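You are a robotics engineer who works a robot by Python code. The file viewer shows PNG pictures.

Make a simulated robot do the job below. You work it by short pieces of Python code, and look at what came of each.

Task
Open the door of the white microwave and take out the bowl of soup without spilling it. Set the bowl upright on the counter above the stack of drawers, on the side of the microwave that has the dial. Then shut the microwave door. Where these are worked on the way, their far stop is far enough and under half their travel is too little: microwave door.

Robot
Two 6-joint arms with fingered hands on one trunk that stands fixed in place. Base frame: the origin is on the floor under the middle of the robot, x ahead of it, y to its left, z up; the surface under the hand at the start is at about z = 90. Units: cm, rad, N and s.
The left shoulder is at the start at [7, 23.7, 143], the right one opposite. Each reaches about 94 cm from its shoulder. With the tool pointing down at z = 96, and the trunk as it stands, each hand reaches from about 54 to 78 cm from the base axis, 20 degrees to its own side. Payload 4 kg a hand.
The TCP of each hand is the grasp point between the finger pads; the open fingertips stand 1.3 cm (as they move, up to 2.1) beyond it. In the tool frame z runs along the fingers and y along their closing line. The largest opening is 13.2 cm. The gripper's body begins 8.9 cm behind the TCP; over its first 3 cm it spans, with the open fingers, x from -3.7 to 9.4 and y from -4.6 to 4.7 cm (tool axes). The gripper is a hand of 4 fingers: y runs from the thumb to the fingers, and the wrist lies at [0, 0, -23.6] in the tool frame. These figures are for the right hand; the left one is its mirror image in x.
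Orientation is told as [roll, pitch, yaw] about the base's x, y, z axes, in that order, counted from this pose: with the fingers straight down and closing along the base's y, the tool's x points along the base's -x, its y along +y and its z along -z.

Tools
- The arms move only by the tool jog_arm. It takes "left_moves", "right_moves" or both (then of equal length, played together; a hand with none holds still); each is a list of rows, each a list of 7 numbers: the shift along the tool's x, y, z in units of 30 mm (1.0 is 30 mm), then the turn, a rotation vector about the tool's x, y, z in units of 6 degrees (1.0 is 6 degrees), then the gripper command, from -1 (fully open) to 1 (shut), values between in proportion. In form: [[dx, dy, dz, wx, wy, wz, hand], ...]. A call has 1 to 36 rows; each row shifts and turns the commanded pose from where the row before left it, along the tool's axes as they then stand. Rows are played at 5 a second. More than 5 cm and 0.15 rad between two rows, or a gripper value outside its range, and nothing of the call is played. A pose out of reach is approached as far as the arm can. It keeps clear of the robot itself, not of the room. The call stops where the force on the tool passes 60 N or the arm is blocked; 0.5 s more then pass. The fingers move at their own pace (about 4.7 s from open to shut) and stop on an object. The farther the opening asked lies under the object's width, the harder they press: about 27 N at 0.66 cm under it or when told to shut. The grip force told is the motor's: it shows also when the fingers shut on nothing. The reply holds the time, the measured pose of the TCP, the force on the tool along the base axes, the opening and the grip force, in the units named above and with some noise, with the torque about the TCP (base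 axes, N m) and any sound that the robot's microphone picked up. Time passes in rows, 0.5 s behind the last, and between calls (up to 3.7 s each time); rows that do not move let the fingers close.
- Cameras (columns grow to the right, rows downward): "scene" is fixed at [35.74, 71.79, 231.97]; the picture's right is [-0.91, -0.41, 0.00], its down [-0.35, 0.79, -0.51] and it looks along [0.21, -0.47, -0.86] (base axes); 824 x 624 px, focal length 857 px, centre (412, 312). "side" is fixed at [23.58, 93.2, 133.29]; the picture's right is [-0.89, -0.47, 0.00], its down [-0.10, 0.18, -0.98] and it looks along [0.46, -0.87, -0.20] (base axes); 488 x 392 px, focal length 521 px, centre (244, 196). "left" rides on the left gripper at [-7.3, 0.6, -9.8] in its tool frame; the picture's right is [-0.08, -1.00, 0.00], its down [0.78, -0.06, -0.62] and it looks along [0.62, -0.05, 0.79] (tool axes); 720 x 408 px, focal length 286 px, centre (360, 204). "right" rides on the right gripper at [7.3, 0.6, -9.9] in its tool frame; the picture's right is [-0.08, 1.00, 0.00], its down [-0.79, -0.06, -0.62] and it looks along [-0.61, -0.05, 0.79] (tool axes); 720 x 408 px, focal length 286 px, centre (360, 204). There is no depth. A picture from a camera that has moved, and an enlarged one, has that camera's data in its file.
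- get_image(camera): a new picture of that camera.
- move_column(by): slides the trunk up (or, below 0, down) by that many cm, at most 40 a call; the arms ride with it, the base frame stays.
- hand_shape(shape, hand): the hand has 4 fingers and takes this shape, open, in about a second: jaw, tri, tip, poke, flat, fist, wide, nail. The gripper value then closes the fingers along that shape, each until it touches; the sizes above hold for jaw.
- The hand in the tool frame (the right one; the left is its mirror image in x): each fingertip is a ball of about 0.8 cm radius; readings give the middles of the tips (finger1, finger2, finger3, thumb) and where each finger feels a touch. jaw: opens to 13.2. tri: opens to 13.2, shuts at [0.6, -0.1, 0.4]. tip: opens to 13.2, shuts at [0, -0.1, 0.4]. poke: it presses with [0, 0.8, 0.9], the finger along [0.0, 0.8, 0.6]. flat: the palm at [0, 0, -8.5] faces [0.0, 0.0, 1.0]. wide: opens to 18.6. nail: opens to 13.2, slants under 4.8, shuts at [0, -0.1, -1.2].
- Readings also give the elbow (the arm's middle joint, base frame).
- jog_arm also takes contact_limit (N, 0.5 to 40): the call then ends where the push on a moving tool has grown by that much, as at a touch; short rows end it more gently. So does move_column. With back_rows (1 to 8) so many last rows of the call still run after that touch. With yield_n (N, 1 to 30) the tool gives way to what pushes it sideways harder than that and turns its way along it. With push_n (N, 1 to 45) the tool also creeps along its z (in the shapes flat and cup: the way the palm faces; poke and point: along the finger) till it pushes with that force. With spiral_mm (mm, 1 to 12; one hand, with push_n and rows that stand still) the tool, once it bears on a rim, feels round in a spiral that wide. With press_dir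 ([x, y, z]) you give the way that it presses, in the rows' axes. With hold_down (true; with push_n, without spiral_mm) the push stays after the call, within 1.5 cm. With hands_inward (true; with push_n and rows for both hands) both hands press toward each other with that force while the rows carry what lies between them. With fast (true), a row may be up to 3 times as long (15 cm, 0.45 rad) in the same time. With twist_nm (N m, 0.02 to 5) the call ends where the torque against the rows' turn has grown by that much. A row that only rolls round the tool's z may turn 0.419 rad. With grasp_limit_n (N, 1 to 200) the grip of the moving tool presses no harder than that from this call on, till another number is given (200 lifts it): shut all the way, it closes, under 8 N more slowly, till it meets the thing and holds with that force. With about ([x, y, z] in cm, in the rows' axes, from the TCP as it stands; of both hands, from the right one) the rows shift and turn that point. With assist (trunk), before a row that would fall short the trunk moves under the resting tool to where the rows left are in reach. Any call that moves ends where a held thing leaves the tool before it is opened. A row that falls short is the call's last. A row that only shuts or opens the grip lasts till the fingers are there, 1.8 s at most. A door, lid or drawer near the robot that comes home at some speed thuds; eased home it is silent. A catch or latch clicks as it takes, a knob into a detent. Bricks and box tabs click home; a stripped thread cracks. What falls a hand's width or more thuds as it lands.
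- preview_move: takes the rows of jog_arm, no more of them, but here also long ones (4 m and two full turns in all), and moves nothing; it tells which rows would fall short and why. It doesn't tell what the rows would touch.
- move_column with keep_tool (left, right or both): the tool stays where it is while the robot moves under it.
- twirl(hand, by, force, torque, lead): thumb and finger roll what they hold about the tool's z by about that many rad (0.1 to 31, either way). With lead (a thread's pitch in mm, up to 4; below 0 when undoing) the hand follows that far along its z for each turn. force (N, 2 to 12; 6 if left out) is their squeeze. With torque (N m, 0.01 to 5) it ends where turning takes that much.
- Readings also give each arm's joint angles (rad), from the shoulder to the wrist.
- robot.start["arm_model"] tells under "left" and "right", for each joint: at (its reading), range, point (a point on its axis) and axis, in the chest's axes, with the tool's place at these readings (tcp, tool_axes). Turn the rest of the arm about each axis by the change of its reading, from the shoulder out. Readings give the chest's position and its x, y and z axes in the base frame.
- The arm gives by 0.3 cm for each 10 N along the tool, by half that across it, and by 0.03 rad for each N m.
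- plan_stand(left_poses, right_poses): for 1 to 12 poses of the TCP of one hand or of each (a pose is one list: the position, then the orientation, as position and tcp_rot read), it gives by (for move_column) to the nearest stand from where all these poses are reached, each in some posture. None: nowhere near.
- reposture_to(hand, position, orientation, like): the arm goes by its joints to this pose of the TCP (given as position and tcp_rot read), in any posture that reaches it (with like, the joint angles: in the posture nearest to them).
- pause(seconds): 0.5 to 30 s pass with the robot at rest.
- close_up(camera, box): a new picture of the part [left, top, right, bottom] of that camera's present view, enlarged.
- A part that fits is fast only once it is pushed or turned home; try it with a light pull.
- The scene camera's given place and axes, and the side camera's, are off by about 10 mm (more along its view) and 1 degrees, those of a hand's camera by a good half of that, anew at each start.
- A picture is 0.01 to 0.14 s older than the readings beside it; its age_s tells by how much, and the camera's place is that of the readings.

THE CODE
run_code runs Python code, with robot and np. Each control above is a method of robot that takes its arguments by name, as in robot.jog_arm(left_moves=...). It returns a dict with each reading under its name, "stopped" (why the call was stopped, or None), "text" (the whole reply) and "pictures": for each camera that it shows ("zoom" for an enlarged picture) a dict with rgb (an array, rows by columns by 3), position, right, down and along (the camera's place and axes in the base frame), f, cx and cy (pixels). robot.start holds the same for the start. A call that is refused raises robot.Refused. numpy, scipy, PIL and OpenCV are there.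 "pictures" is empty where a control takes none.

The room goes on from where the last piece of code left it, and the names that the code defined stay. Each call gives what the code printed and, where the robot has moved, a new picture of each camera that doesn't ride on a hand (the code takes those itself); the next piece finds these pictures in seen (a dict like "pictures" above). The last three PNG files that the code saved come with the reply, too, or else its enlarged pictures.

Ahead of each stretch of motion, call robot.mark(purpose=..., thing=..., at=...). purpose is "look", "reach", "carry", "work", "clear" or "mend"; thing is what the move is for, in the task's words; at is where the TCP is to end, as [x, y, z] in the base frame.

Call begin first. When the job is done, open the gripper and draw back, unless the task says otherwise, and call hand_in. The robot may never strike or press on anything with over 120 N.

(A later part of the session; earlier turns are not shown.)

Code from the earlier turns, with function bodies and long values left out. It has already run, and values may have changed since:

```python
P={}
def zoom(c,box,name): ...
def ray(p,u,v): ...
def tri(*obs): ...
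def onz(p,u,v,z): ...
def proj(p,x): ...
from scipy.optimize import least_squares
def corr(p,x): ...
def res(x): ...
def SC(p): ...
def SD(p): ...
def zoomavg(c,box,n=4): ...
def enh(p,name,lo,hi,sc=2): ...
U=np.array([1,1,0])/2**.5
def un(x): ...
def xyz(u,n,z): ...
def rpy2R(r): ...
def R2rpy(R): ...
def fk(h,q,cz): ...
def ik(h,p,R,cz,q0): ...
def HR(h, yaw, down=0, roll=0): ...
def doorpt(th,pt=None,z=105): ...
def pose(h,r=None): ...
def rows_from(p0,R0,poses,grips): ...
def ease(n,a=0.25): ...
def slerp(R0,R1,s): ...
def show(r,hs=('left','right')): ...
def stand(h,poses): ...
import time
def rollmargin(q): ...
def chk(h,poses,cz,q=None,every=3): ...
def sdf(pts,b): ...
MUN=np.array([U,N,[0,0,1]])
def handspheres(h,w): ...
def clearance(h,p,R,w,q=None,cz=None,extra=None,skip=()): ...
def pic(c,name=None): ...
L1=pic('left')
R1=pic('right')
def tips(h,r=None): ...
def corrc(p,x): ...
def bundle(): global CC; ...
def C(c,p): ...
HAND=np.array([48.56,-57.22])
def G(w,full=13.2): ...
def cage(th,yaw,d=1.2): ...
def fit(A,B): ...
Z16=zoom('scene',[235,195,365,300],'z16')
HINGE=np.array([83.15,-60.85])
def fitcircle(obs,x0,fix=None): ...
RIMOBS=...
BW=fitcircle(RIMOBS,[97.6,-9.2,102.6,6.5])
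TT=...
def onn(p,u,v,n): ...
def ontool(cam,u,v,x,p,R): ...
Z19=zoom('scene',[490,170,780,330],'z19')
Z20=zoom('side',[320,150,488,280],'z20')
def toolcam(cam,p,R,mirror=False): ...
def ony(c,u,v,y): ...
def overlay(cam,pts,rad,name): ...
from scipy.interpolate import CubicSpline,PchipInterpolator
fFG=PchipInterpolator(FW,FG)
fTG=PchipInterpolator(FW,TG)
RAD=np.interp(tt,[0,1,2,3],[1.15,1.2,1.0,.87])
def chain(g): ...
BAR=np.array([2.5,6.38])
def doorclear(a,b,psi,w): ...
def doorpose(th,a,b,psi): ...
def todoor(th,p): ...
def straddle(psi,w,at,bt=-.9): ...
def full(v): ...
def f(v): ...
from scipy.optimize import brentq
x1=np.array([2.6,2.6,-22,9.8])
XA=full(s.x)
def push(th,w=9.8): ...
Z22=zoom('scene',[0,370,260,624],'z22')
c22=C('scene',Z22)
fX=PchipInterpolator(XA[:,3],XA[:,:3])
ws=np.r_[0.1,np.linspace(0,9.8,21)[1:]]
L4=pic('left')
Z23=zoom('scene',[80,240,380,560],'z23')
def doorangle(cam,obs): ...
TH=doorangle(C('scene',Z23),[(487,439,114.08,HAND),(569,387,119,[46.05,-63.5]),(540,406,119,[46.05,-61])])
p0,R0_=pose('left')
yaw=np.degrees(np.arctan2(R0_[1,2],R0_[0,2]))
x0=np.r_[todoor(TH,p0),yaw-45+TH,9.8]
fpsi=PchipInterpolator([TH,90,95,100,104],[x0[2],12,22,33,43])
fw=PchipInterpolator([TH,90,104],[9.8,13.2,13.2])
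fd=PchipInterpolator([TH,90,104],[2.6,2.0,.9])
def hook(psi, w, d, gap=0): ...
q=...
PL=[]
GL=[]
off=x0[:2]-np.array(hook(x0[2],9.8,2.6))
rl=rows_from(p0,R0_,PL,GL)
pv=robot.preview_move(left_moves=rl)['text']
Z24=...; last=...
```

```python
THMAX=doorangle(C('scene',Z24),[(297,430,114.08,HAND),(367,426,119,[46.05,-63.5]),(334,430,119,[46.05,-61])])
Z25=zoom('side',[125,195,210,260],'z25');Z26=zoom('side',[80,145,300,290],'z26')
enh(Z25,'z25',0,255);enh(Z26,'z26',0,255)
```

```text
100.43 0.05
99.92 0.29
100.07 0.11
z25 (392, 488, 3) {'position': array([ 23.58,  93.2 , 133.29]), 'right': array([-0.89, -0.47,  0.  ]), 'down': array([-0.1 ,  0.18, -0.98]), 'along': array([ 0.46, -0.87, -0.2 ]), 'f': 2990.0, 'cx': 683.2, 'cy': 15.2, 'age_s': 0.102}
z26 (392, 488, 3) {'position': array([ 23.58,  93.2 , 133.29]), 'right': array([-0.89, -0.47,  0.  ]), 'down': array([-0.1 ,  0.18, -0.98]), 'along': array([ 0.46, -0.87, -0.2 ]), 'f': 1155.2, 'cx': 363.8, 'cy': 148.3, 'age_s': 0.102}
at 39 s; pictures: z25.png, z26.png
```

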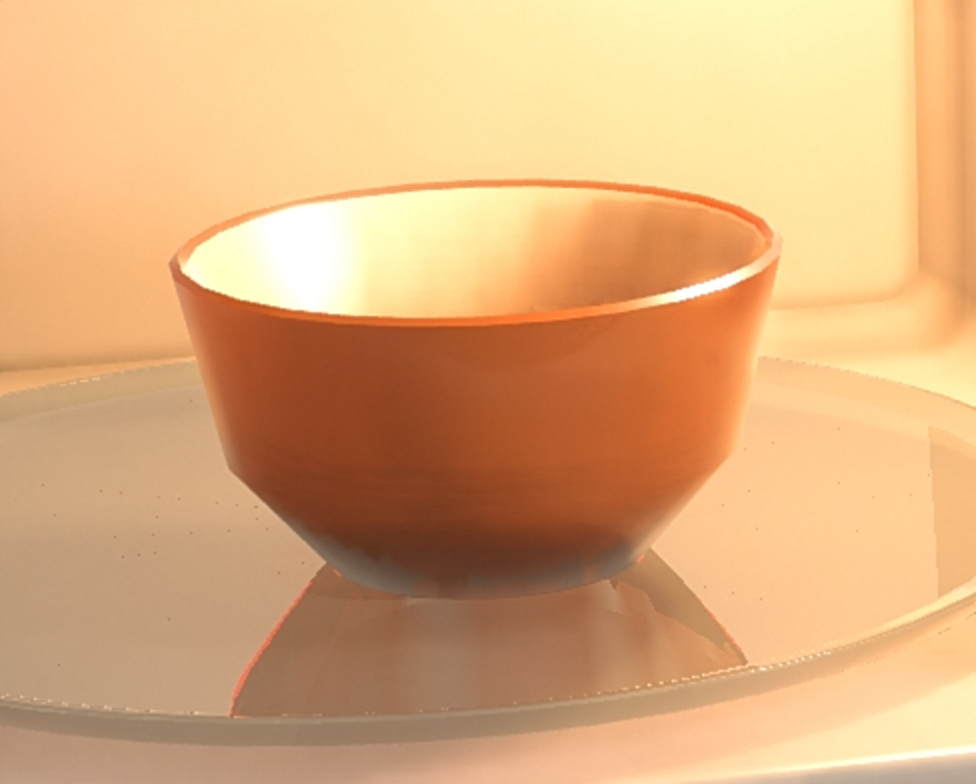

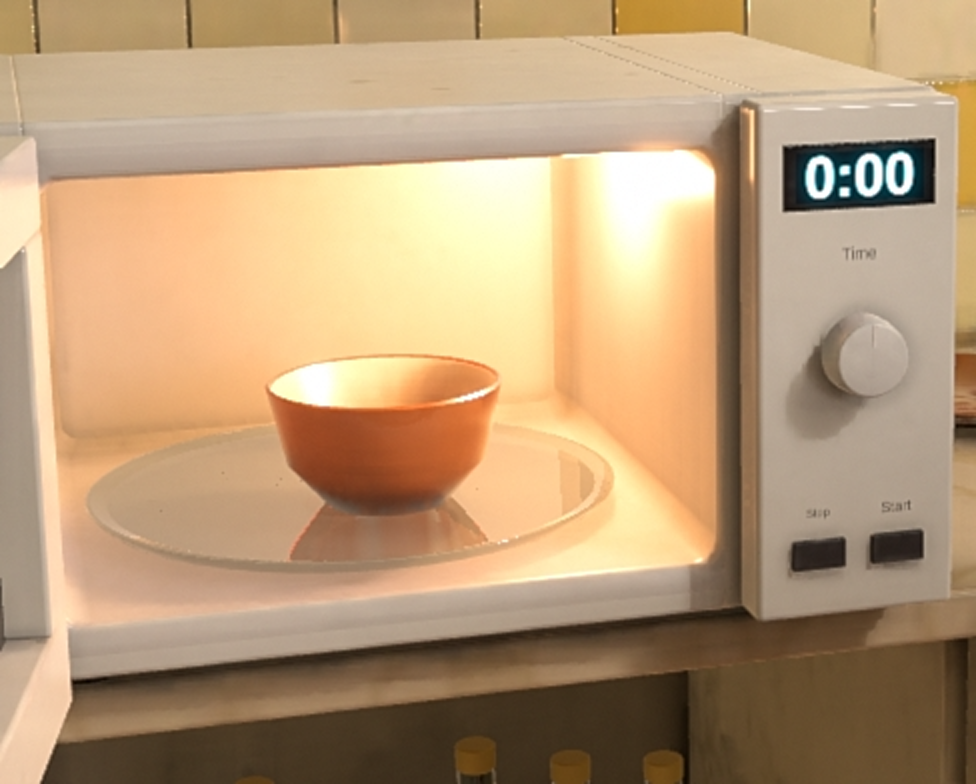

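```python
c25=C('side',Z25);c26=C('side',Z26)
RIMOBS[2]=(c25,np.array([(169,266),(200,232),(300,200),(420,184),(520,180),(650,186),(740,207),(781,243),(740,281),(640,311),(500,325),(380,325),(260,312),(195,290)])/2)
BW=fitcircle(RIMOBS,BW);print(un(BW[:3]))
KN=fitcircle([(C('scene',Z16),[(340,374),(270,361),(410,364),(480,322)]),(c25,np.array([(229,467),(737,447)])/2)],[98,5.4],BW[:2])
FT=fitcircle([(c25,np.array([(343,576),(410,596),(480,599),(560,592),(635,563)])/2)],[95.5,3.4],BW[:2])
print('cavity',[onn(c26,u/2,v/2,-63.7) for u,v in[(716,350),(400,163),(400,592),(60,400),(742,350),(400,641)]])
print('counter edge side',[onn(c26,600/2,640/2,n_) for n_ in(-65,-66,-67)])
print('counter edge scene',[un(onz(C('scene',Z19),300,215,z)) for z in(89,90,91)],[un(onz(C('scene',Z19),600,112,z)) for z in(89,90)])
print('counter edge right cam',[un(onz(C('right',P['right']),u,v,90)) for u,v in[(494,0),(560,95)]], [un(onz(C('right',R1),u,v,90)) for u,v in[(470,370),(490,320)]])
print('stain',[tri((C('scene',Z19),102,73),(C('right',P['right']),277,50),(C('left',L1),544,154),(C('side',Z20),84,259))])
BOX={'panel':[34.7,45.7,-99.3,-61.0,90,119.1],'rwall':[45.5,47.0,-99.3,-63.6,90,119.1],'lwall':[80.4,83.3,-99.3,-24,90,119.1],
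'floor':[45.5,83.3,-99.3,-63.6,90,94.2],'top':[45.5,83.3,-99.3,-63.6,116.6,119.1],'dial':[37.9,42.3,-61.3,-58.8,103.8,108.2],
'btn':[36.3,44,-61.3,-60.6,94,96],'counter':[-120,150,-127,-65.5,0,90],'lcounter':[86.5,150,-70,80,0,90],'drawh':[-2,15,-67,-63.5,0,82]}
BK=list(BOX);BA=np.array([BOX[k] for k in BK]);BC=(BA[:,::2]+BA[:,1::2])/2;BH=(BA[:,1::2]-BA[:,::2])/2
def envd(pts):
    d=np.abs((pts@MUN.T)[:,None]-BC)-BH;D=np.linalg.norm(np.maximum(d,0),axis=2)+np.minimum(d.max(2),0)
    d=np.c_[np.linalg.norm(pts[:,:2]-TT[:2],axis=1)-TT[3],pts[:,2]-TT[2]];Dt=np.linalg.norm(np.maximum(d,0),axis=1)+np.minimum(d.max(1),0)
    return np.c_[D,Dt]
def bowld(pts,c=None):
    c=BW[:3] if c is None else c
    r=np.linalg.norm(pts[:,:2]-c[:2],axis=1);z=pts[:,2]-c[2]
    V=np.array([[-20,0],[6.54,0],[5.5,-4.45],[3.3,-7],[-20,-7]]);Pq=np.c_[r,z];best=np.full(len(r),99.);ins=np.ones(len(r),bool)
    for a,b in zip(V[:-1],V[1:]):
        e=b-a;t=np.clip((Pq-a)@e/(e@e),0,1);best=np.minimum(best,np.linalg.norm(Pq-a-t[:,None]*e,axis=1));ins&=(e[0]*(Pq-a)[:,1]-e[1]*(Pq-a)[:,0])<0
    return np.where(ins,-best,best)
def rspheres(w):
    F,Tb=chain(fFG(w)),chain(fTG(w));s=[np.c_[np.full(10,x),F,RAD] for x in(2.3,0,-2.3)]+[np.c_[np.zeros(10),Tb,RAD+.08]]
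    s.append([[0,1,-11.8,3.7],[0,-1,-11.8,3.7],[2.2,3,-10,1.6],[-2.2,3,-10,1.6],[0,0,-17,3.1],[0,0,-20,3.6],[0,0,-23.6,3.9],[8.2,.6,-10.8,1.9],[-4.7,0,-11,.9],[-4.7,0,-12.8,.9]])
    return np.concatenate(s)
AA=np.linspace(0,2*np.pi,12,endpoint=False)
def armspheres(J):
    W=J[5];a=J[4]-W;a/=np.linalg.norm(a);b=np.cross(a,[0,0,1]);b/=np.linalg.norm(b);c=np.cross(a,b);ring=np.outer(np.cos(AA),b)+np.outer(np.sin(AA),c)
    return np.r_[[W+a*4.5],W+a*8.7+4.2*ring,[W+a*13,W+a*18,W+a*24,J[3]]],np.r_[3.3,np.full(12,2.1),5.8,4.8,4,5.3]
def allspheres(p,R,w,J):
    s=rspheres(w);a,ra=armspheres(J);return np.r_[s[:,:3]@R.T+p,a],np.r_[s[:,3],ra]
def report(p,R,w,q,cz):
    pts,rad=allspheres(p,R,w,fk('right',q,cz)[2]);D=envd(pts)-rad[:,None]
    return {k:(round(float(D[:,i].min()),1),int(D[:,i].argmin())) for i,k in enumerate(BK+['tt']) if D[:,i].min()<3.5},round(float((bowld(pts)-rad).min()),1)
CZ=104.53
def grasp(yaw,pit,short,z):
    R=HR('right',yaw,pit);d=HR('right',yaw)[:,2];return np.r_[BW[:2],z]-short*d,R
for short,yaw in[(.5,-8),(1,-10),(1,-11),(1.3,-11),(1.3,-12),(1.6,-12),(1.6,-13.5),(2,-15)]:
    p,R=grasp(yaw,7,short,99.4);q,e=ik('right',p,R,CZ,[1.3,-.3,0,.5,-1.2,-.5,2.6])
    print(short,yaw,p,q,round(e,2),report(p,R,14.5,q,CZ),stand('right',[(p,R)])['by'])
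```

```text
[ 98.63 -10.59 102.31   6.57] [-0.01 -0.07 -0.03  0.01  0.01  0.04  0.06  0.06  0.09  0.14 -0.05 -0.12 -0.14 -0.17 -0.1  -0.03 -0.08 -0.07 -0.03 -0.03 -0.02  0.11 -0.02  0.03
  0.    0.01  0.02  0.01  0.06  0.06 -0.08 -0.15 -0.11 -0.08 -0.07 -0.01]
[ 62.25 -77.23 102.31]
[97.99  5.58] [ 0.02  0.02 -0.02 -0.01 -0.02  0.01]
[95.39  3.32] [-0.01  0.01  0.01 -0.02  0.01]
cavity [array([ 47.04, -63.7 , 105.83]), array([ 63.26, -63.7 , 116.46]), array([ 64.  , -63.7 ,  94.44]), array([ 80.  , -63.7 , 105.81]), array([ 45.62, -63.7 , 105.72]), array([ 64.09, -63.7 ,  91.82])]
counter edge side [array([ 53.21, -65.  ,  90.17]), array([ 52.96, -66.  ,  89.8 ]), array([ 52.7 , -67.  ,  89.42])]
counter edge scene [array([ -0.34, -65.63,  89.  ]), array([  0.19, -65.  ,  90.  ]), array([  0.72, -64.37,  91.  ])] [array([-26.32, -66.27,  89.  ]), array([-25.61, -65.63,  90.  ])]
counter edge right cam [array([ 20.18, -66.84,  90.  ]), array([ 32.4 , -66.96,  90.  ])] [array([ 21.13, -57.75,  90.  ]), array([ 24.11, -60.5 ,  90.  ])]
stain [(array([ 64.02, -52.63,  90.35]), [0.14, 0.15, 0.16, 0.15])]
0.5 -8 [ 98.14 -10.52  99.4 ] [ 1.35 -0.24  0.    0.37 -0.98 -0.46  2.49] 0.0 ({'panel': (-0.3, 46), 'rwall': (0.4, 45), 'floor': (1.0, 48), 'dial': (0.4, 58), 'btn': (2.6, 56), 'tt': (-0.5, 48)}, -0.1) None
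1 -10 [ 97.65 -10.42  99.4 ] [ 1.33 -0.26  0.    0.41 -1.02 -0.51  2.52] 0.0 ({'panel': (0.7, 46), 'rwall': (1.2, 45), 'floor': (1.0, 48), 'dial': (1.2, 58), 'btn': (3.2, 56), 'tt': (-0.0, 48)}, 0.2) None
1 -11 [ 97.65 -10.4   99.4 ] [ 1.36 -0.26  0.    0.36 -1.08 -0.51  2.59] 0.0 ({'panel': (1.1, 46), 'rwall': (1.5, 45), 'floor': (1.0, 48), 'dial': (1.3, 58), 'btn': (3.5, 56), 'tt': (-0.0, 48)}, 0.2) None
1.3 -11 [ 97.36 -10.34  99.4 ] [ 1.32 -0.26  0.    0.43 -1.04 -0.53  2.53] 0.0 ({'panel': (1.2, 46), 'rwall': (1.6, 45), 'floor': (1.0, 48), 'dial': (1.6, 58), 'tt': (0.3, 48)}, 0.3) None
1.3 -12 [ 97.36 -10.32  99.4 ] [ 1.34 -0.27  0.    0.38 -1.09 -0.54  2.59] 0.0 ({'panel': (1.6, 46), 'rwall': (1.9, 45), 'floor': (1.0, 48), 'dial': (1.7, 58), 'tt': (0.3, 48)}, 0.3) None
1.6 -12 [ 97.07 -10.26  99.4 ] [ 1.31 -0.27  0.    0.45 -1.06 -0.56  2.54] 0.0 ({'panel': (1.6, 45), 'rwall': (2.0, 45), 'floor': (1.0, 48), 'dial': (2.1, 58), 'tt': (0.4, 29)}, 0.5) None
1.6 -13.5 [ 97.08 -10.22  99.4 ] [ 1.35 -0.28  0.    0.37 -1.14 -0.57  2.64] 0.0 ({'panel': (2.1, 45), 'rwall': (2.6, 45), 'floor': (1.0, 48), 'dial': (2.2, 58), 'tt': (0.4, 29)}, 0.5) None
2 -15 [ 96.7  -10.07  99.4 ] [ 1.35 -0.29  0.    0.37 -1.17 -0.6   2.67] 0.0 ({'panel': (2.6, 45), 'rwall': (3.2, 45), 'floor': (1.0, 48), 'dial': (2.8, 58), 'tt': (0.4, 29)}, 0.7) None
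at 39 s; pictures: scene, side
```

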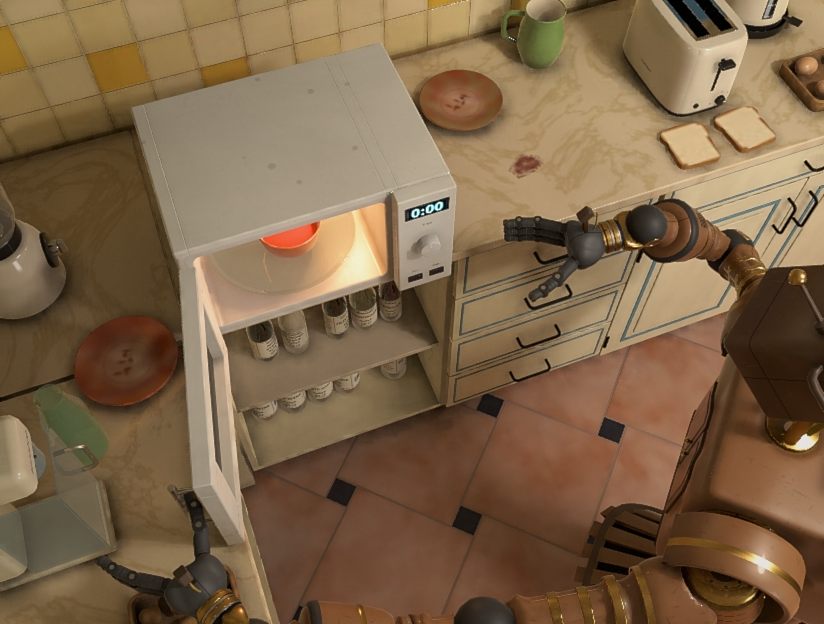

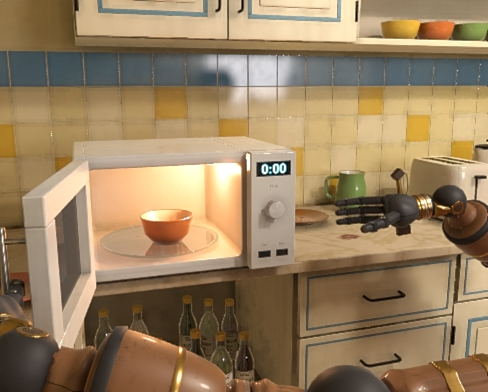

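```python
p1,R1_=pose('right')
def pvw(h,poses,g=-1):
    p,R=pose(h);return robot.preview_move(**{h+'_moves':rows_from(p,R,poses,g)})['text']
way=[(xyz(45,-48,103),HR('right',48,7)),(xyz(60,-55,102),HR('right',33,7)),(xyz(61,-67,100),HR('right',3,7))]
for short,yaw in[(1.3,-12),(1.3,-14),(1.3,-15.5),(2,-15),(2,-17),(2,-19)]:
    g=grasp(yaw,7,short,99.4);q,e=ik('right',*g,CZ,[1.3,-.3,0,.5,-1.2,-.5,2.6]);print(short,yaw,q,round(e,2),pvw('right',way+[g]))
for el in(.2,.3,.4,.5,.6):
    p,R,_=fk('left',[1.57-el/2+.3,.1,0,el,.5,-.5,1],CZ);print(el,p,stand('left',[(p,R)])['by'])
for short,yaw in[(2,-15),(3,-17),(4,-20),(6,-25)]:
    p,R=grasp(yaw,7,short,99.4);print(short,[stand('right',[(p+[0,0,dz],R)])['by'] for dz in(0,3,35)])
```

```text
1.3 -12 [ 1.34 -0.27  0.    0.38 -1.09 -0.54  2.59] 0.0 right hand would fall short: row 2, 3, 4 (row 2: the arm would meet the robot's body; short by 8.2 cm and 0.14 rad; another posture of the arm reaches the last pose; with assist the robot looks for a place from which the rows are in reach)
right fingertips at the last pose, as now bent (base frame): [[96.5, -17.7, 101.5], [96.3, -17.7, 99.3], [96.0, -17.6, 97.0], [99.2, -3.1, 99.3]]
1.3 -14 [ 1.45 -0.28  0.    0.18 -1.26 -0.55  2.82] 0.05 right hand would fall short: row 2, 3, 4 (row 2: the arm would meet the robot's body; short by 8.2 cm and 0.14 rad; another posture of the arm reaches the last pose; with assist the robot looks for a place from which the rows are in reach)
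right fingertips at the last pose, as now bent (base frame): [[96.3, -17.7, 101.5], [96.0, -17.6, 99.3], [95.7, -17.5, 97.0], [99.5, -3.1, 99.3]]
1.3 -15.5 [ 1.45 -0.28  0.    0.18 -1.28 -0.57  2.84] 0.35 right hand would fall short: row 2, 3, 4 (row 2: the arm would meet the robot's body; short by 8.2 cm and 0.14 rad; no clear posture reaches the last pose from here; with assist the robot looks for a place from which the rows are in reach)
right fingertips at the last pose, as now bent (base frame): [[96.1, -17.6, 101.5], [95.8, -17.5, 99.3], [95.6, -17.4, 97.0], [99.7, -3.1, 99.3]]
2 -15 [ 1.35 -0.29  0.    0.37 -1.17 -0.6   2.67] 0.0 right hand would fall short: row 2, 3, 4 (row 2: the arm would meet the robot's body; short by 8.2 cm and 0.14 rad; another posture of the arm reaches the last pose; with assist the robot looks for a place from which the rows are in reach)
right fingertips at the last pose, as now bent (base frame): [[95.5, -17.4, 101.5], [95.2, -17.4, 99.3], [94.9, -17.3, 97.0], [99.0, -2.9, 99.3]]
2 -17 [ 1.44 -0.3   0.    0.18 -1.31 -0.61  2.86] 0.14 right hand would fall short: row 2, 3, 4 (row 2: the arm would meet the robot's body; short by 8.2 cm and 0.14 rad; another posture of the arm reaches the last pose; with assist the robot looks for a place from which the rows are in reach)
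right fingertips at the last pose, as now bent (base frame): [[95.2, -17.3, 101.5], [95.0, -17.2, 99.3], [94.7, -17.2, 97.0], [99.2, -2.9, 99.3]]
2 -19 [ 1.44 -0.3   0.    0.18 -1.32 -0.64  2.88] 0.58 right hand would fall short: row 2, 3, 4 (row 2: the arm would meet the robot's body; short by 8.2 cm and 0.14 rad; no clear posture reaches the last pose from here; with assist the robot looks for a place from which the rows are in reach)
right fingertips at the last pose, as now bent (base frame): [[95.0, -17.2, 101.5], [94.7, -17.1, 99.3], [94.5, -17.0, 97.0], [99.5, -3.0, 99.3]]
0.2 [ 97.2   27.48 124.07] None
0.3 [ 97.13  27.47 125.1 ] None
0.4 [ 96.84  27.4  126.08] None
0.5 [ 96.32  27.28 127.01] 20.0
0.6 [ 95.59  27.11 127.87] 20.0
2 [None, None, None]
3 [None, None, None]
4 [None, None, None]
6 [None, None, None]
at 39 s; pictures: scene, side
```

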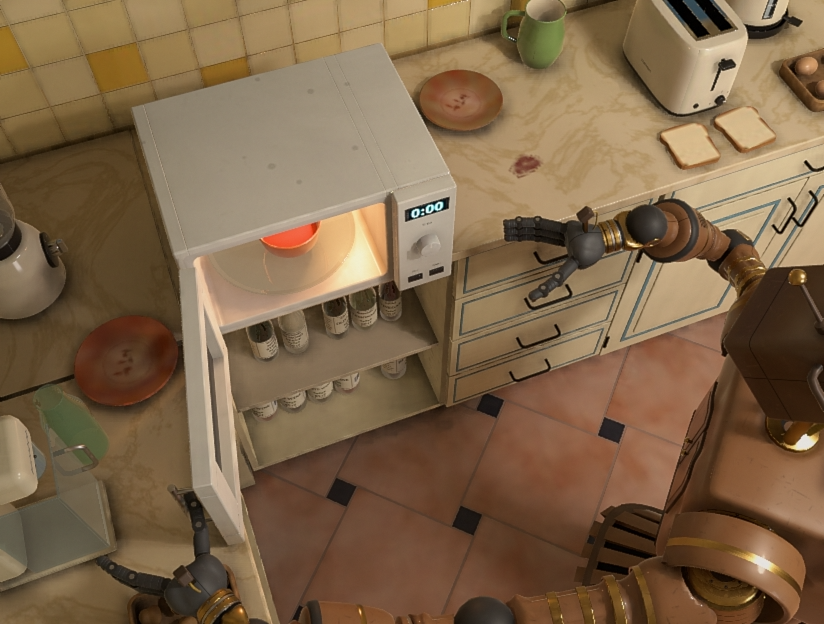

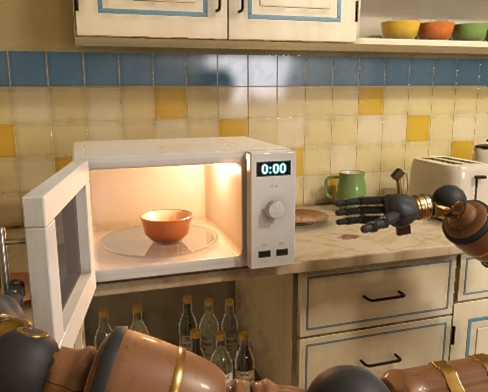

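```python
SH=np.array([7.0,-23.63,CZ+.03])
def arm3(W):
    r=W-SH;d=np.linalg.norm(r);q3=np.arccos(np.clip((d*d-35.98**2-34.3**2)/(2*35.98*34.3),-1,1))+.1783
    D=35.84+34.3*np.cos(q3-.0908);F=3.14+34.3*np.sin(q3-.0908)
    ro=np.arcsin(np.clip(-r[1]/D,-1,1));pi=np.arctan2(r[0],-r[2])-np.arctan2(F,D*np.cos(ro))
    fv=np.array([np.cos(pi),0,np.sin(pi)]);dv=np.array([np.sin(pi)*np.cos(ro),-np.sin(ro),-np.cos(pi)*np.cos(ro)])
    E=SH+35.84*dv+3.14*fv;return (pi,ro,q3,d),[None,SH,None,E,W-20*(np.cos(q3)*dv+np.sin(q3)*fv),W]
def ev(x,extra=None):
    R=HR('right',x[3],x[4]);p=x[:3];qq,J=arm3(p-23.62*R[:,2]);pts,rad=allspheres(p,R,np.clip(x[5],0,18.6),J)
    return qq,J,pts,rad
print(arm3(p1-23.62*R1_[:,2])[0],last['right_joint angles'])
BA[BK.index('floor'),5]=94.4;BA[BK.index('top'),4]=116.4;BC=(BA[:,::2]+BA[:,1::2])/2;BH=(BA[:,1::2]-BA[:,::2])/2
MARG=np.array([2.4,2.0,4,1.8,2.5,2.8,2.8,3,3,3,1.0])
def feat(x):
    qq,J,pts,rad=ev(x);return np.r_[x[:3],.7*J[5],.5*J[3],x[5]]
def pen(x):
    qq,J,pts,rad=ev(x);D=(envd(pts)-rad[:,None]).min(0);b=bowld(pts[:40])-rad[:40]
    return np.r_[3*np.maximum(0,MARG-D),5*max(0,1.0-b[:30].min()),5*max(0,1.0-b[30:].min()),400*max(0,.02-rollmargin(qq)),20*max(0,qq[3]-69.95),100*max(0,qq[2]-2.45)]
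def optimise(X0,pen,feat,wl=.35):
    M=len(X0)-1;k=X0.shape[1]
    def f(v):
        X=np.r_[[X0[0]],v.reshape(-1,k),[X0[-1]]];Fe=np.array([feat(x) for x in X])
        return np.concatenate([np.r_[1.5*(Fe[i-1]-2*Fe[i]+Fe[i+1]),wl*(Fe[i+1]-Fe[i-1])/2,pen(X[i])] for i in range(1,M)])
    v0=X0[1:-1].ravel();m=len(f(v0))//(M-1);Sp=np.zeros((m*(M-1),k*(M-1)),bool)
    for i in range(M-1):Sp[i*m:(i+1)*m,max(0,i-1)*k:(i+2)*k]=True
    s=least_squares(f,v0,jac_sparsity=Sp,max_nfev=60);print('cost',s.cost)
    return np.r_[[X0[0]],s.x.reshape(-1,k),[X0[-1]]]
def table(X):
    for x in X:
        qq,J,pts,rad=ev(x);D=(envd(pts)-rad[:,None]).min(0);b=bowld(pts[:40])-rad[:40]
        print(x,'rm %.3f d %.1f'%(rollmargin(qq),qq[3]),{k:round(float(d),1) for k,d in zip(BK+['tt'],D) if d<3.5},'bowl %.1f %.1f'%(b[:30].min(),b[30:].min()))
pg,Rg=grasp(-12,9.5,1.5,99.6)
xs=np.r_[p1,38,8,18.6];xg=np.r_[pg,-12,9.5,14.8]
key=np.array([xs,np.r_[xyz(42,-47.5,103),52,9,15],np.r_[xyz(58,-52,102),44,9,15],np.r_[xyz(63,-63,101),16,9,16],np.r_[xyz(61,-70,100),-2,9,16],xg])
t0=time.time();XB=optimise(PchipInterpolator([0,.25,.5,.72,.87,1],key)(np.linspace(0,1,29)),pen,feat);print(time.time()-t0);table(XB)
```

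```text
(np.float64(0.35688517542219844), np.float64(0.9061626371054018), np.float64(2.4281810932160672), np.float64(30.344736651696532)) [0.356, 0.915, 0.0, 2.428, 1.093, -0.894, 1.815]
cost 15.993104033481638
19.729219675064087
[ 54.11 -18.69 104.06  38.     8.    18.6 ] rm 1.077 d 30.3 {} bowl 35.3 44.5
[ 54.43 -17.1  104.13  42.18   8.13  18.02] rm 0.966 d 31.6 {} bowl 33.5 44.3
[ 54.81 -15.5  104.19  45.95   8.17  17.45] rm 0.866 d 32.9 {} bowl 31.9 43.9
[ 55.29 -13.9  104.22  49.3    8.23  16.93] rm 0.772 d 34.1 {} bowl 30.5 43.5
[ 55.87 -12.31 104.23  52.21   8.37  16.44] rm 0.681 d 35.4 {} bowl 29.2 42.9
[ 56.6  -10.72 104.22  54.61   8.67  16.01] rm 0.594 d 36.7 {} bowl 28.0 42.0
[ 57.51  -9.17 104.18  56.43   9.15  15.65] rm 0.514 d 38.1 {'dial': 2.8} bowl 26.7 40.8
[ 58.62  -7.67 104.11  57.57   9.84  15.39] rm 0.439 d 39.5 {'dial': 2.8} bowl 25.5 39.5
[ 59.94  -6.24 104.    58.01  10.78  15.21] rm 0.371 d 40.9 {'dial': 3.0} bowl 24.1 38.0
[ 61.42  -4.87 103.86  57.83  11.97  15.11] rm 0.309 d 42.3 {'dial': 3.0} bowl 22.7 36.6
[ 63.03  -3.57 103.68  57.1   13.39  15.07] rm 0.253 d 43.8 {'dial': 2.9} bowl 21.2 35.0
[ 64.76  -2.35 103.48  55.88  15.02  15.07] rm 0.204 d 45.3 {'dial': 2.8} bowl 19.7 33.5
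[ 66.58  -1.26 103.25  54.08  16.84  15.13] rm 0.161 d 46.8 {'dial': 2.8} bowl 18.1 31.9
[ 68.5   -0.32 102.99  51.76  18.79  15.22] rm 0.123 d 48.4 {'dial': 2.8} bowl 16.5 30.3
[ 70.47   0.46 102.72  48.97  20.82  15.35] rm 0.089 d 50.0 {'panel': 3.3, 'dial': 3.0} bowl 14.8 28.7
[ 72.5    1.05 102.43  45.7   22.83  15.49] rm 0.062 d 51.6 {'panel': 3.1, 'dial': 3.3} bowl 13.1 27.1
[ 74.57   1.42 102.13  41.97  24.75  15.65] rm 0.042 d 53.2 {'panel': 2.9, 'dial': 3.0} bowl 11.4 25.5
[ 76.67   1.51 101.83  37.76  26.46  15.81] rm 0.028 d 54.9 {'panel': 2.9, 'dial': 2.7} bowl 9.6 23.8
[ 78.81   1.29 101.53  33.08  27.83  15.97] rm 0.021 d 56.5 {'panel': 3.0, 'dial': 2.8} bowl 7.7 22.1
[ 80.95   0.76 101.25  27.81  28.73  16.11] rm 0.020 d 58.1 {'panel': 3.0, 'rwall': 3.3, 'dial': 3.1} bowl 6.0 20.2
[ 83.04  -0.02 100.99  21.83  29.01  16.23] rm 0.020 d 59.6 {'panel': 2.5, 'rwall': 3.1, 'dial': 3.5, 'tt': 2.9} bowl 4.3 18.3
[ 85.07  -1.05 100.76  15.29  28.54  16.33] rm 0.020 d 61.0 {'panel': 2.4, 'rwall': 3.1, 'tt': 2.3} bowl 3.0 16.2
[ 86.99  -2.3  100.58   8.65  27.3   16.38] rm 0.022 d 62.3 {'panel': 2.4, 'rwall': 3.2, 'floor': 3.4, 'top': 3.1, 'tt': 2.0} bowl 2.1 14.0
[ 88.81  -3.71 100.43   2.32  25.35  16.38] rm 0.027 d 63.7 {'panel': 2.6, 'rwall': 2.9, 'floor': 3.2, 'top': 2.5, 'tt': 1.8} bowl 1.5 11.6
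[ 90.54  -5.19 100.31  -3.35  22.81  16.3 ] rm 0.037 d 65.1 {'panel': 3.0, 'rwall': 2.6, 'floor': 3.0, 'top': 2.5, 'tt': 1.6} bowl 1.3 9.1
[ 92.19  -6.66 100.22  -8.02  19.82  16.14] rm 0.053 d 66.4 {'panel': 3.4, 'rwall': 2.6, 'floor': 2.8, 'top': 2.9, 'tt': 1.4} bowl 1.2 6.7
[ 93.82  -8.06 100.09 -11.33  16.53  15.85] rm 0.069 d 67.7 {'panel': 2.9, 'rwall': 2.9, 'floor': 2.6, 'top': 3.5, 'tt': 1.2} bowl 1.1 4.5
[ 95.47  -9.3   99.9  -12.86  13.08  15.42] rm 0.091 d 68.8 {'panel': 2.3, 'rwall': 3.1, 'floor': 2.4, 'dial': 2.8, 'tt': 1.0} bowl 1.0 2.5
[ 97.16 -10.28  99.6  -12.     9.5   14.8 ] rm 0.121 d 69.8 {'panel': 1.6, 'rwall': 2.0, 'floor': 1.5, 'dial': 1.6, 'tt': 0.6} bowl 0.4 0.9
at 39 s; pictures: none, as the robot has not moved
```

```python
PIT=10.
pg,Rg=grasp(-12.5,PIT,1.5,99.6);xg=np.r_[pg,-12.5,PIT,15.]
boff=Rg.T@(BW[:3]-pg)
A16=np.linspace(0,2*np.pi,24,endpoint=False)
BP=np.concatenate([np.c_[r*np.cos(A16),r*np.sin(A16),np.full(24,z)] for r,z in[(6.57,0),(5.58,-4.3),(3.3,-6.95)]])
def full6(x):return np.r_[x[:4],PIT,12.]
def feat2(x):return feat(full6(x))
def dist2(x):
    qq,J,pts,rad=ev(full6(x));c=x[:3]+HR('right',x[3],PIT)@boff
    return qq,(envd(pts)-rad[:,None]).min(0),envd(BP+c).min(0)
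MB=np.array([3.5,3.5,5,2.5,3,3.5,3.5,2,3,3,1.5])
def pen2(x):
    qq,D,Db=dist2(x)
    return np.r_[3*np.maximum(0,MARG-D),3*np.maximum(0,MB-Db),400*max(0,.025-rollmargin(qq)),20*max(0,qq[3]-69.95),100*max(0,qq[2]-2.44)]
def table2(X):
    q=[1.3,-.3,0,.5,-1.2,-.5,2.6]
    for x in X:
        qq,D,Db=dist2(x);q,e=ik('right',x[:3],HR('right',x[3],PIT),CZ,q)
        print(x,'rm %.3f d %.1f'%(rollmargin(qq),qq[3]),{k:round(float(d),1) for k,d in zip(BK+['tt'],D) if d<3.5},{k:round(float(d),1) for k,d in zip(BK+['tt'],Db) if d<4},q,round(e,2))
cplace=xyz(17.5,-79,90+6.95);Rp=HR('right',-22,PIT);pp=cplace-Rp@boff
key=np.array([np.r_[pg+[-.3,.3,2],-13],[88.8,-3.7,103,2],[80,1,106,30],[68,-1,106,52],[56,-12,105,48],[54,-24,103,22],[60,-36,100,-5],np.r_[pp+[0,0,3],-22]])
t0=time.time();XC=optimise(PchipInterpolator(np.linspace(0,1,8),key)(np.linspace(0,1,37)),pen2,feat2);print(time.time()-t0);table2(XC)
```

```text
cost 23.76185593881601
12.407595872879028
[ 96.87  -9.97 101.6  -13.  ] rm 0.110 d 69.8 {'panel': 2.1, 'rwall': 2.6, 'top': 2.9, 'dial': 1.5, 'tt': 2.6} {'floor': 3.0, 'tt': 1.6} [ 1.39 -0.28  0.    0.4  -0.97 -0.63  2.47] 0.0
[ 95.95  -7.78 101.72  -9.15] rm 0.089 d 68.8 {'panel': 2.7, 'top': 2.8, 'dial': 2.7, 'tt': 2.7} {'floor': 3.1, 'tt': 1.7} [ 1.29 -0.3   0.    0.58 -0.83 -0.64  2.28] 0.0
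[ 94.88  -5.67 101.88  -4.37] rm 0.074 d 67.6 {'panel': 3.0, 'top': 2.7, 'tt': 2.9} {'floor': 3.2, 'tt': 1.8} [ 1.22 -0.32  0.    0.72 -0.67 -0.65  2.09] 0.0
[ 93.65  -3.69 102.18   1.  ] rm 0.056 d 66.4 {'panel': 3.3, 'top': 2.4, 'tt': 3.2} {'floor': 3.5, 'tt': 2.1} [ 1.16 -0.33  0.    0.85 -0.5  -0.67  1.9 ] 0.0
[ 92.24  -1.88 102.71   6.73] rm 0.041 d 65.0 {'top': 2.5} {'tt': 2.7} [ 1.12 -0.33  0.    0.95 -0.32 -0.7   1.71] 0.0
[ 90.65  -0.31 103.43  12.61] rm 0.032 d 63.7 {'top': 2.9, 'dial': 3.3} {'tt': 3.4} [ 1.08 -0.33  0.    1.05 -0.15 -0.75  1.54] 0.0
[ 88.83   1.   104.24  18.43] rm 0.026 d 62.3 {'dial': 3.0} {} [ 1.05 -0.33  0.    1.14  0.   -0.82  1.41] 0.0
[ 86.79   1.99 105.04  23.98] rm 0.025 d 60.9 {'dial': 2.7} {} [ 1.03 -0.33  0.    1.22  0.13 -0.9   1.3 ] 0.0
[ 84.52   2.61 105.77  29.03] rm 0.025 d 59.3 {'panel': 3.2, 'dial': 2.8} {} [ 1.   -0.32  0.    1.31  0.24 -0.99  1.23] 0.0
[ 82.08   2.88 106.41  33.56] rm 0.029 d 57.7 {'panel': 3.2, 'dial': 3.3} {} [ 0.97 -0.31  0.    1.39  0.33 -1.08  1.18] 0.0
[ 79.54   2.85 106.97  37.64] rm 0.037 d 55.9 {'dial': 3.0} {} [ 0.95 -0.3   0.    1.48  0.4  -1.17  1.15] 0.0
[ 76.95   2.53 107.45  41.31] rm 0.049 d 54.0 {'dial': 2.8} {} [ 0.92 -0.28  0.    1.56  0.47 -1.25  1.14] 0.0
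[ 74.38   1.92 107.86  44.56] rm 0.068 d 52.2 {'dial': 3.2} {} [ 0.9  -0.26  0.    1.65  0.54 -1.33  1.14] 0.0
[ 71.86   1.06 108.21  47.31] rm 0.093 d 50.3 {'dial': 3.5} {} [ 0.88 -0.23  0.    1.72  0.61 -1.4   1.15] 0.0
[ 69.44  -0.04 108.5   49.47] rm 0.125 d 48.4 {'dial': 2.8} {} [ 0.86 -0.19  0.    1.8   0.68 -1.46  1.17] 0.0
[ 67.18  -1.36 108.74  50.88] rm 0.164 d 46.4 {'dial': 2.8} {} [ 0.84 -0.15  0.    1.87  0.74 -1.5   1.21] 0.0
[ 65.12  -2.89 108.95  51.4 ] rm 0.211 d 44.5 {'dial': 2.9} {} [ 0.82 -0.1   0.    1.95  0.79 -1.53  1.25] 0.0
[ 63.26  -4.59 109.12  51.05] rm 0.266 d 42.5 {'dial': 3.0} {} [ 0.8  -0.04  0.    2.02  0.84 -1.55  1.31] 0.0
[ 61.61  -6.39 109.25  49.88] rm 0.326 d 40.6 {'dial': 2.9} {} [ 0.78  0.02  0.    2.09  0.87 -1.56  1.37] 0.0
[ 60.17  -8.27 109.34  47.92] rm 0.393 d 38.7 {'dial': 2.8} {} [ 0.76  0.1   0.    2.15  0.9  -1.55  1.44] 0.0
[ 58.94 -10.21 109.4   45.23] rm 0.465 d 36.8 {} {} [ 0.74  0.17  0.    2.22  0.91 -1.54  1.51] 0.0
[ 57.94 -12.18 109.4   41.88] rm 0.542 d 35.0 {} {} [ 0.72  0.26  0.    2.28  0.92 -1.52  1.59] 0.0
[ 57.18 -14.19 109.34  37.96] rm 0.619 d 33.4 {} {} [ 0.7   0.34  0.    2.33  0.9  -1.49  1.67] 0.0
[ 56.67 -16.25 109.2   33.6 ] rm 0.695 d 32.0 {} {'panel': 3.7} [ 0.68  0.42  0.    2.37  0.87 -1.47  1.75] 0.0
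[ 56.46 -18.34 108.96  28.94] rm 0.764 d 30.9 {} {'panel': 3.5} [ 0.66  0.5   0.    2.41  0.83 -1.45  1.82] 0.0
[ 56.57 -20.49 108.61  24.13] rm 0.822 d 30.2 {} {'panel': 3.4} [ 0.63  0.56  0.    2.43  0.78 -1.43  1.89] 0.0
[ 57.04 -22.63 108.12  19.46] rm 0.864 d 29.9 {} {'panel': 3.4} [ 0.6   0.61  0.    2.44  0.72 -1.42  1.94] 0.0
[ 57.73 -24.7  107.46  14.99] rm 0.889 d 30.0 {} {'panel': 3.7} [ 0.57  0.64  0.    2.44  0.65 -1.4   1.97] 0.0
[ 58.56 -26.73 106.66  10.66] rm 0.898 d 30.3 {} {} [ 0.54  0.66  0.    2.43  0.58 -1.39  2.  ] 0.0
[ 59.48 -28.73 105.75   6.48] rm 0.896 d 30.8 {} {} [ 0.51  0.67  0.    2.41  0.51 -1.38  2.02] 0.0
[ 60.47 -30.72 104.74   2.39] rm 0.882 d 31.6 {} {} [ 0.48  0.66  0.    2.39  0.43 -1.36  2.03] 0.0
[ 61.51 -32.71 103.66  -1.62] rm 0.862 d 32.5 {} {} [ 0.46  0.65  0.    2.36  0.35 -1.35  2.04] 0.0
[ 62.58 -34.71 102.5   -5.61] rm 0.836 d 33.7 {} {} [ 0.44  0.63  0.    2.32  0.27 -1.33  2.05] 0.0
[ 63.65 -36.73 101.27  -9.61] rm 0.807 d 35.0 {} {} [ 0.42  0.61  0.    2.28  0.19 -1.31  2.05] 0.0
[ 64.73 -38.76  99.99 -13.65] rm 0.778 d 36.4 {} {} [ 0.41  0.59  0.    2.23  0.11 -1.28  2.06] 0.0
[ 65.8  -40.83  98.64 -17.77] rm 0.747 d 38.1 {} {} [ 0.4   0.56  0.    2.18  0.03 -1.26  2.08] 0.0
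[ 66.85 -42.93  97.24 -22.  ] rm 0.718 d 39.8 {} {'counter': 3.0} [ 0.4   0.53  0.    2.11 -0.06 -1.23  2.09] 0.0
at 39 s; pictures: none, as the robot has not moved
```

```python
MARG[BK.index('dial')]=3.1;MARG[0]=2.7
def pen1(x):return np.r_[pen(x),.3*max(0,x[4]-20)]
X0=XB.copy();X0[-1]=xg;X0[:,4]=np.minimum(X0[:,4],20)
XB=optimise(X0,pen1,feat);table(XB)
def resample(X,feat,i0,i1,n,a=.25):
    Fe=np.array([feat(x) for x in X]);L=np.r_[0,np.cumsum(np.linalg.norm(np.diff(Fe,axis=0),axis=1))];cs=CubicSpline(L,X)
    return cs(L[i0]+(L[i1]-L[i0])*ease(n,a))
XR=resample(XB,feat,0,28,36)
print(pvw('right',[(x[:3],HR('right',x[3],x[4])) for x in XR]))
```

```text
cost 16.993893264395822
[ 54.11 -18.69 104.06  38.     8.    18.6 ] rm 1.077 d 30.3 {} bowl 35.3 44.5
[ 54.36 -17.04 104.16  42.29   8.19  18.05] rm 0.967 d 31.6 {} bowl 33.6 44.4
[ 54.67 -15.39 104.24  46.17   8.27  17.52] rm 0.867 d 32.8 {} bowl 32.0 44.2
[ 55.08 -13.75 104.32  49.62   8.32  17.03] rm 0.772 d 34.0 {} bowl 30.6 43.8
[ 55.61 -12.11 104.37  52.62   8.42  16.58] rm 0.679 d 35.3 {} bowl 29.4 43.2
[ 56.3  -10.49 104.42  55.1    8.6   16.19] rm 0.592 d 36.6 {} bowl 28.2 42.2
[ 57.18  -8.9  104.44  56.99   8.9   15.88] rm 0.510 d 37.9 {'dial': 3.1} bowl 27.0 41.1
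[ 58.31  -7.37 104.45  58.16   9.33  15.66] rm 0.434 d 39.3 {'dial': 3.1} bowl 25.7 39.7
[ 59.65  -5.88 104.43  58.66   9.93  15.52] rm 0.364 d 40.8 {'dial': 3.3} bowl 24.3 38.3
[ 61.17  -4.44 104.4   58.56  10.66  15.46] rm 0.301 d 42.3 {'dial': 3.3} bowl 22.9 36.8
[ 62.85  -3.06 104.35  57.89  11.53  15.45] rm 0.245 d 43.8 {'dial': 3.2} bowl 21.4 35.2
[ 64.67  -1.76 104.29  56.68  12.51  15.49] rm 0.195 d 45.3 {'dial': 3.1} bowl 19.8 33.6
[ 66.61  -0.57 104.21  54.94  13.58  15.58] rm 0.153 d 46.9 {'dial': 3.1} bowl 18.2 32.0
[ 68.66   0.47 104.12  52.67  14.7   15.71] rm 0.116 d 48.5 {'dial': 3.1} bowl 16.5 30.4
[ 70.79   1.34 104.02  49.93  15.82  15.87] rm 0.084 d 50.1 {} bowl 14.8 28.7
[ 72.99   2.01 103.9   46.75  16.92  16.04] rm 0.058 d 51.7 {} bowl 13.0 27.0
[ 75.23   2.45 103.76  43.16  17.93  16.23] rm 0.039 d 53.3 {'dial': 3.1} bowl 11.3 25.4
[ 77.49   2.59 103.59  39.18  18.82  16.42] rm 0.027 d 54.9 {'dial': 3.0} bowl 9.4 23.6
[ 79.77   2.37 103.38  34.82  19.53  16.61] rm 0.022 d 56.5 {'dial': 3.2} bowl 7.6 21.8
[ 82.02   1.84 103.13  29.96  20.07  16.77] rm 0.020 d 58.0 {'panel': 3.1, 'dial': 3.4} bowl 5.7 19.9
[ 84.18   1.03 102.81  24.43  20.41  16.91] rm 0.020 d 59.4 {'panel': 2.7, 'dial': 3.2} bowl 4.1 18.0
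[ 86.19  -0.06 102.41  18.22  20.5   17.01] rm 0.020 d 60.8 {'panel': 2.7, 'dial': 3.0} bowl 2.7 16.1
[ 88.03  -1.4  101.96  11.52  20.11  17.05] rm 0.020 d 62.2 {'panel': 2.8, 'rwall': 3.5, 'top': 3.0, 'dial': 3.2, 'tt': 3.3} bowl 1.8 14.1
[ 89.69  -2.92 101.49   4.75  19.23  17.03] rm 0.023 d 63.5 {'panel': 3.1, 'rwall': 3.2, 'top': 2.5, 'tt': 2.8} bowl 1.3 12.0
[ 91.2   -4.54 101.05  -1.63  17.86  16.91] rm 0.030 d 64.9 {'panel': 3.5, 'rwall': 3.0, 'top': 2.5, 'tt': 2.3} bowl 1.0 9.6
[ 92.63  -6.17 100.66  -7.11  16.12  16.67] rm 0.045 d 66.3 {'rwall': 3.0, 'floor': 3.3, 'top': 3.0, 'tt': 1.9} bowl 1.0 7.2
[ 94.06  -7.71 100.3  -11.12  14.15  16.29] rm 0.064 d 67.7 {'panel': 3.3, 'rwall': 3.2, 'floor': 2.9, 'tt': 1.4} bowl 1.0 4.9
[ 95.55  -9.1   99.95 -13.16  12.11  15.74] rm 0.087 d 69.0 {'panel': 2.7, 'rwall': 3.4, 'floor': 2.4, 'dial': 3.0, 'tt': 1.0} bowl 1.0 2.8
[ 97.17 -10.27  99.6  -12.5   10.    15.  ] rm 0.119 d 69.9 {'panel': 1.8, 'rwall': 2.1, 'floor': 1.6, 'dial': 1.5, 'tt': 0.6} bowl 0.5 1.0
every row is in reach
right fingertips at the last pose, as now bent (base frame): [[96.4, -17.7, 101.7], [96.0, -17.6, 99.4], [95.6, -17.5, 97.2], [99.1, -3.1, 99.4]]
at 39 s; pictures: scene, side
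```

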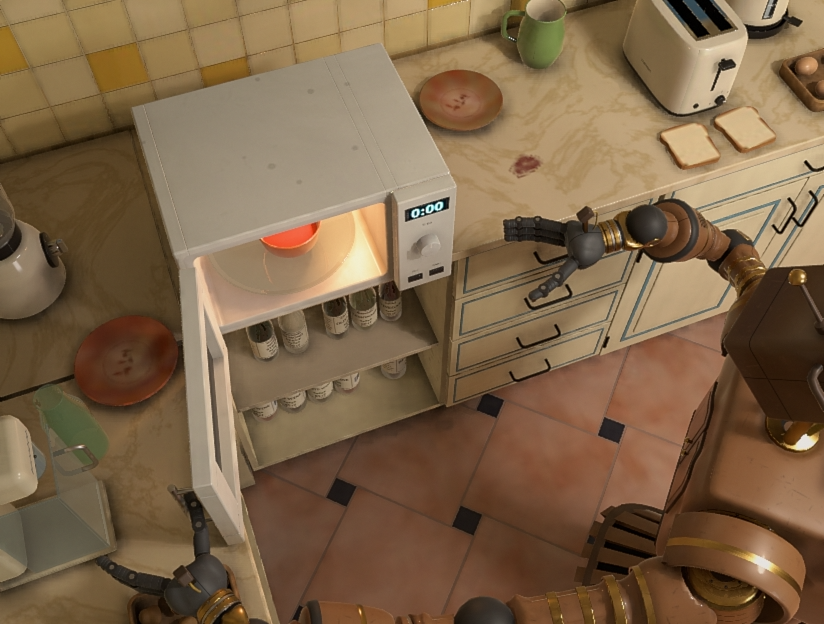

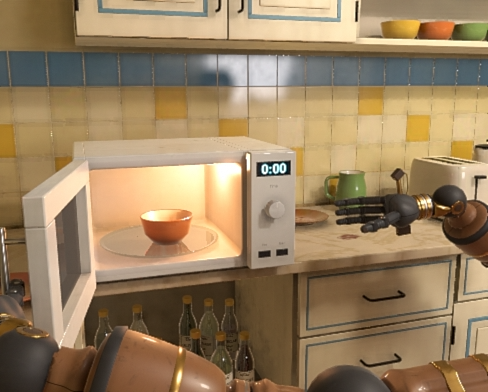

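```python
XR=resample(XB,feat,0,21,34)
robot.mark(purpose='reach',thing='bowl of soup',at=[float(v) for v in XR[-1,:3]])
last=robot.hand_shape(shape='wide',hand='right');show(last,['right'])
p1,R1_=pose('right')
PR=[(x[:3],HR('right',x[3],x[4])) for x in XR]
rr=rows_from(p1,R1_,PR,[G(max(x[5],17) if i>20 else max(x[5],15.6),18.6) for i,x in enumerate(XR)])
print(np.array(rr)[:,6])
p0,R0_=pose('left');dl=R0_.T@(-.3*U)/3/3
rl=[[float(v) for v in dl]+[0,0,0,-1]]*3+[[0,0,0,0,0,0,-1]]*31
last=robot.jog_arm(left_moves=rl,right_moves=rr);show(last);print(XR[-1])
R2=pic('right');Z27=zoom('scene',[235,170,520,380],'z27');Z28=zoom('side',[90,150,340,320],'z28');enh(Z28,'z28',0,255)
```

```text
t 39.9 stopped None chest [0.03, -0.06, 104.43]
right {'position': [54.08, -18.7, 104.07], 'tcp_rot': [0.027, 1.432, -2.45], 'force': [0.3, 0.4, -0.5], 'ft_torque': [0.01, -0.01, 0.03], 'grip_width': 18.39, 'gripper_force': 0.0, 'shape': 'wide', 'fingertips': [[2.33, 10.19, -1.19], [0.05, 10.13, -1.23], [-2.35, 10.27, -1.21], [0.06, -10.06, -1.54]], 'joint angles': [0.356, 0.915, 0.0, 2.428, 1.093, -0.894, 1.815], 'elbow': [18.11, -52.13, 84.99]}
[-1.   -0.98 -0.97 -0.94 -0.91 -0.88 -0.84 -0.8  -0.77 -0.74 -0.71 -0.69 -0.68 -0.68 -0.68 -0.68 -0.68 -0.68 -0.68 -0.68 -0.69 -0.83 -0.83 -0.83
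 -0.83 -0.83 -0.83 -0.83 -0.83 -0.83 -0.83 -0.83 -0.83 -0.83]
t 47.1 stopped None chest [0.06, 0.07, 104.49]
left {'position': [87.98, 51.53, 105.1], 'tcp_rot': [1.222, -1.562, -1.564], 'force': [-0.5, -0.6, -0.6], 'ft_torque': [0.0, 0.02, -0.02], 'grip_width': 13.08, 'gripper_force': 0.1, 'shape': 'jaw', 'fingertips': [[-2.33, 7.53, 0.62], [-0.01, 7.38, 0.53], [2.33, 7.41, 0.63], [-0.03, -7.48, 0.35]], 'touch': [None, None, None, [0.02, -6.3, -1.22]], 'joint angles': [1.239, 0.574, 0.0, 0.597, 1.484, -0.876, 0.405], 'elbow': [36.44, 43.02, 97.85]}
right {'position': [86.23, -0.04, 102.25], 'tcp_rot': [0.0, 1.212, -2.819], 'force': [0.2, 0.6, -1.0], 'ft_torque': [0.02, -0.01, 0.0], 'grip_width': 17.12, 'gripper_force': 0.1, 'shape': 'wide', 'fingertips': [[2.3, 9.35, -0.72], [-0.03, 9.27, -0.62], [-2.28, 9.29, -0.71], [0.02, -9.34, -0.96]], 'joint angles': [1.047, -0.339, 0.0, 1.232, -0.038, -1.091, 1.424], 'elbow': [38.07, -11.82, 90.49]}
left joints allow a turn about the tool's z of [3.316, -2.618]
right joints allow a turn about the tool's z of [1.571, -4.363]
[ 86.19  -0.06 102.41  18.22  20.5   17.01]
z27 (624, 824, 3) {'position': array([ 35.74,  71.79, 231.97]), 'right': array([-0.91, -0.41,  0.  ]), 'down': array([-0.35,  0.79, -0.51]), 'along': array([ 0.21, -0.47, -0.86]), 'f': 2478.4, 'cx': 511.7, 'cy': 419.0, 'age_s': 0.128}
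z28 (392, 488, 3) {'position': array([ 23.58,  93.2 , 133.29]), 'right': array([-0.89, -0.47,  0.  ]), 'down': array([-0.1 ,  0.18, -0.98]), 'along': array([ 0.46, -0.87, -0.2 ]), 'f': 1016.6, 'cx': 300.6, 'cy': 119.9, 'age_s': 0.111}
at 47 s; pictures: scene, side, right.png, z27.png, z28.png
```

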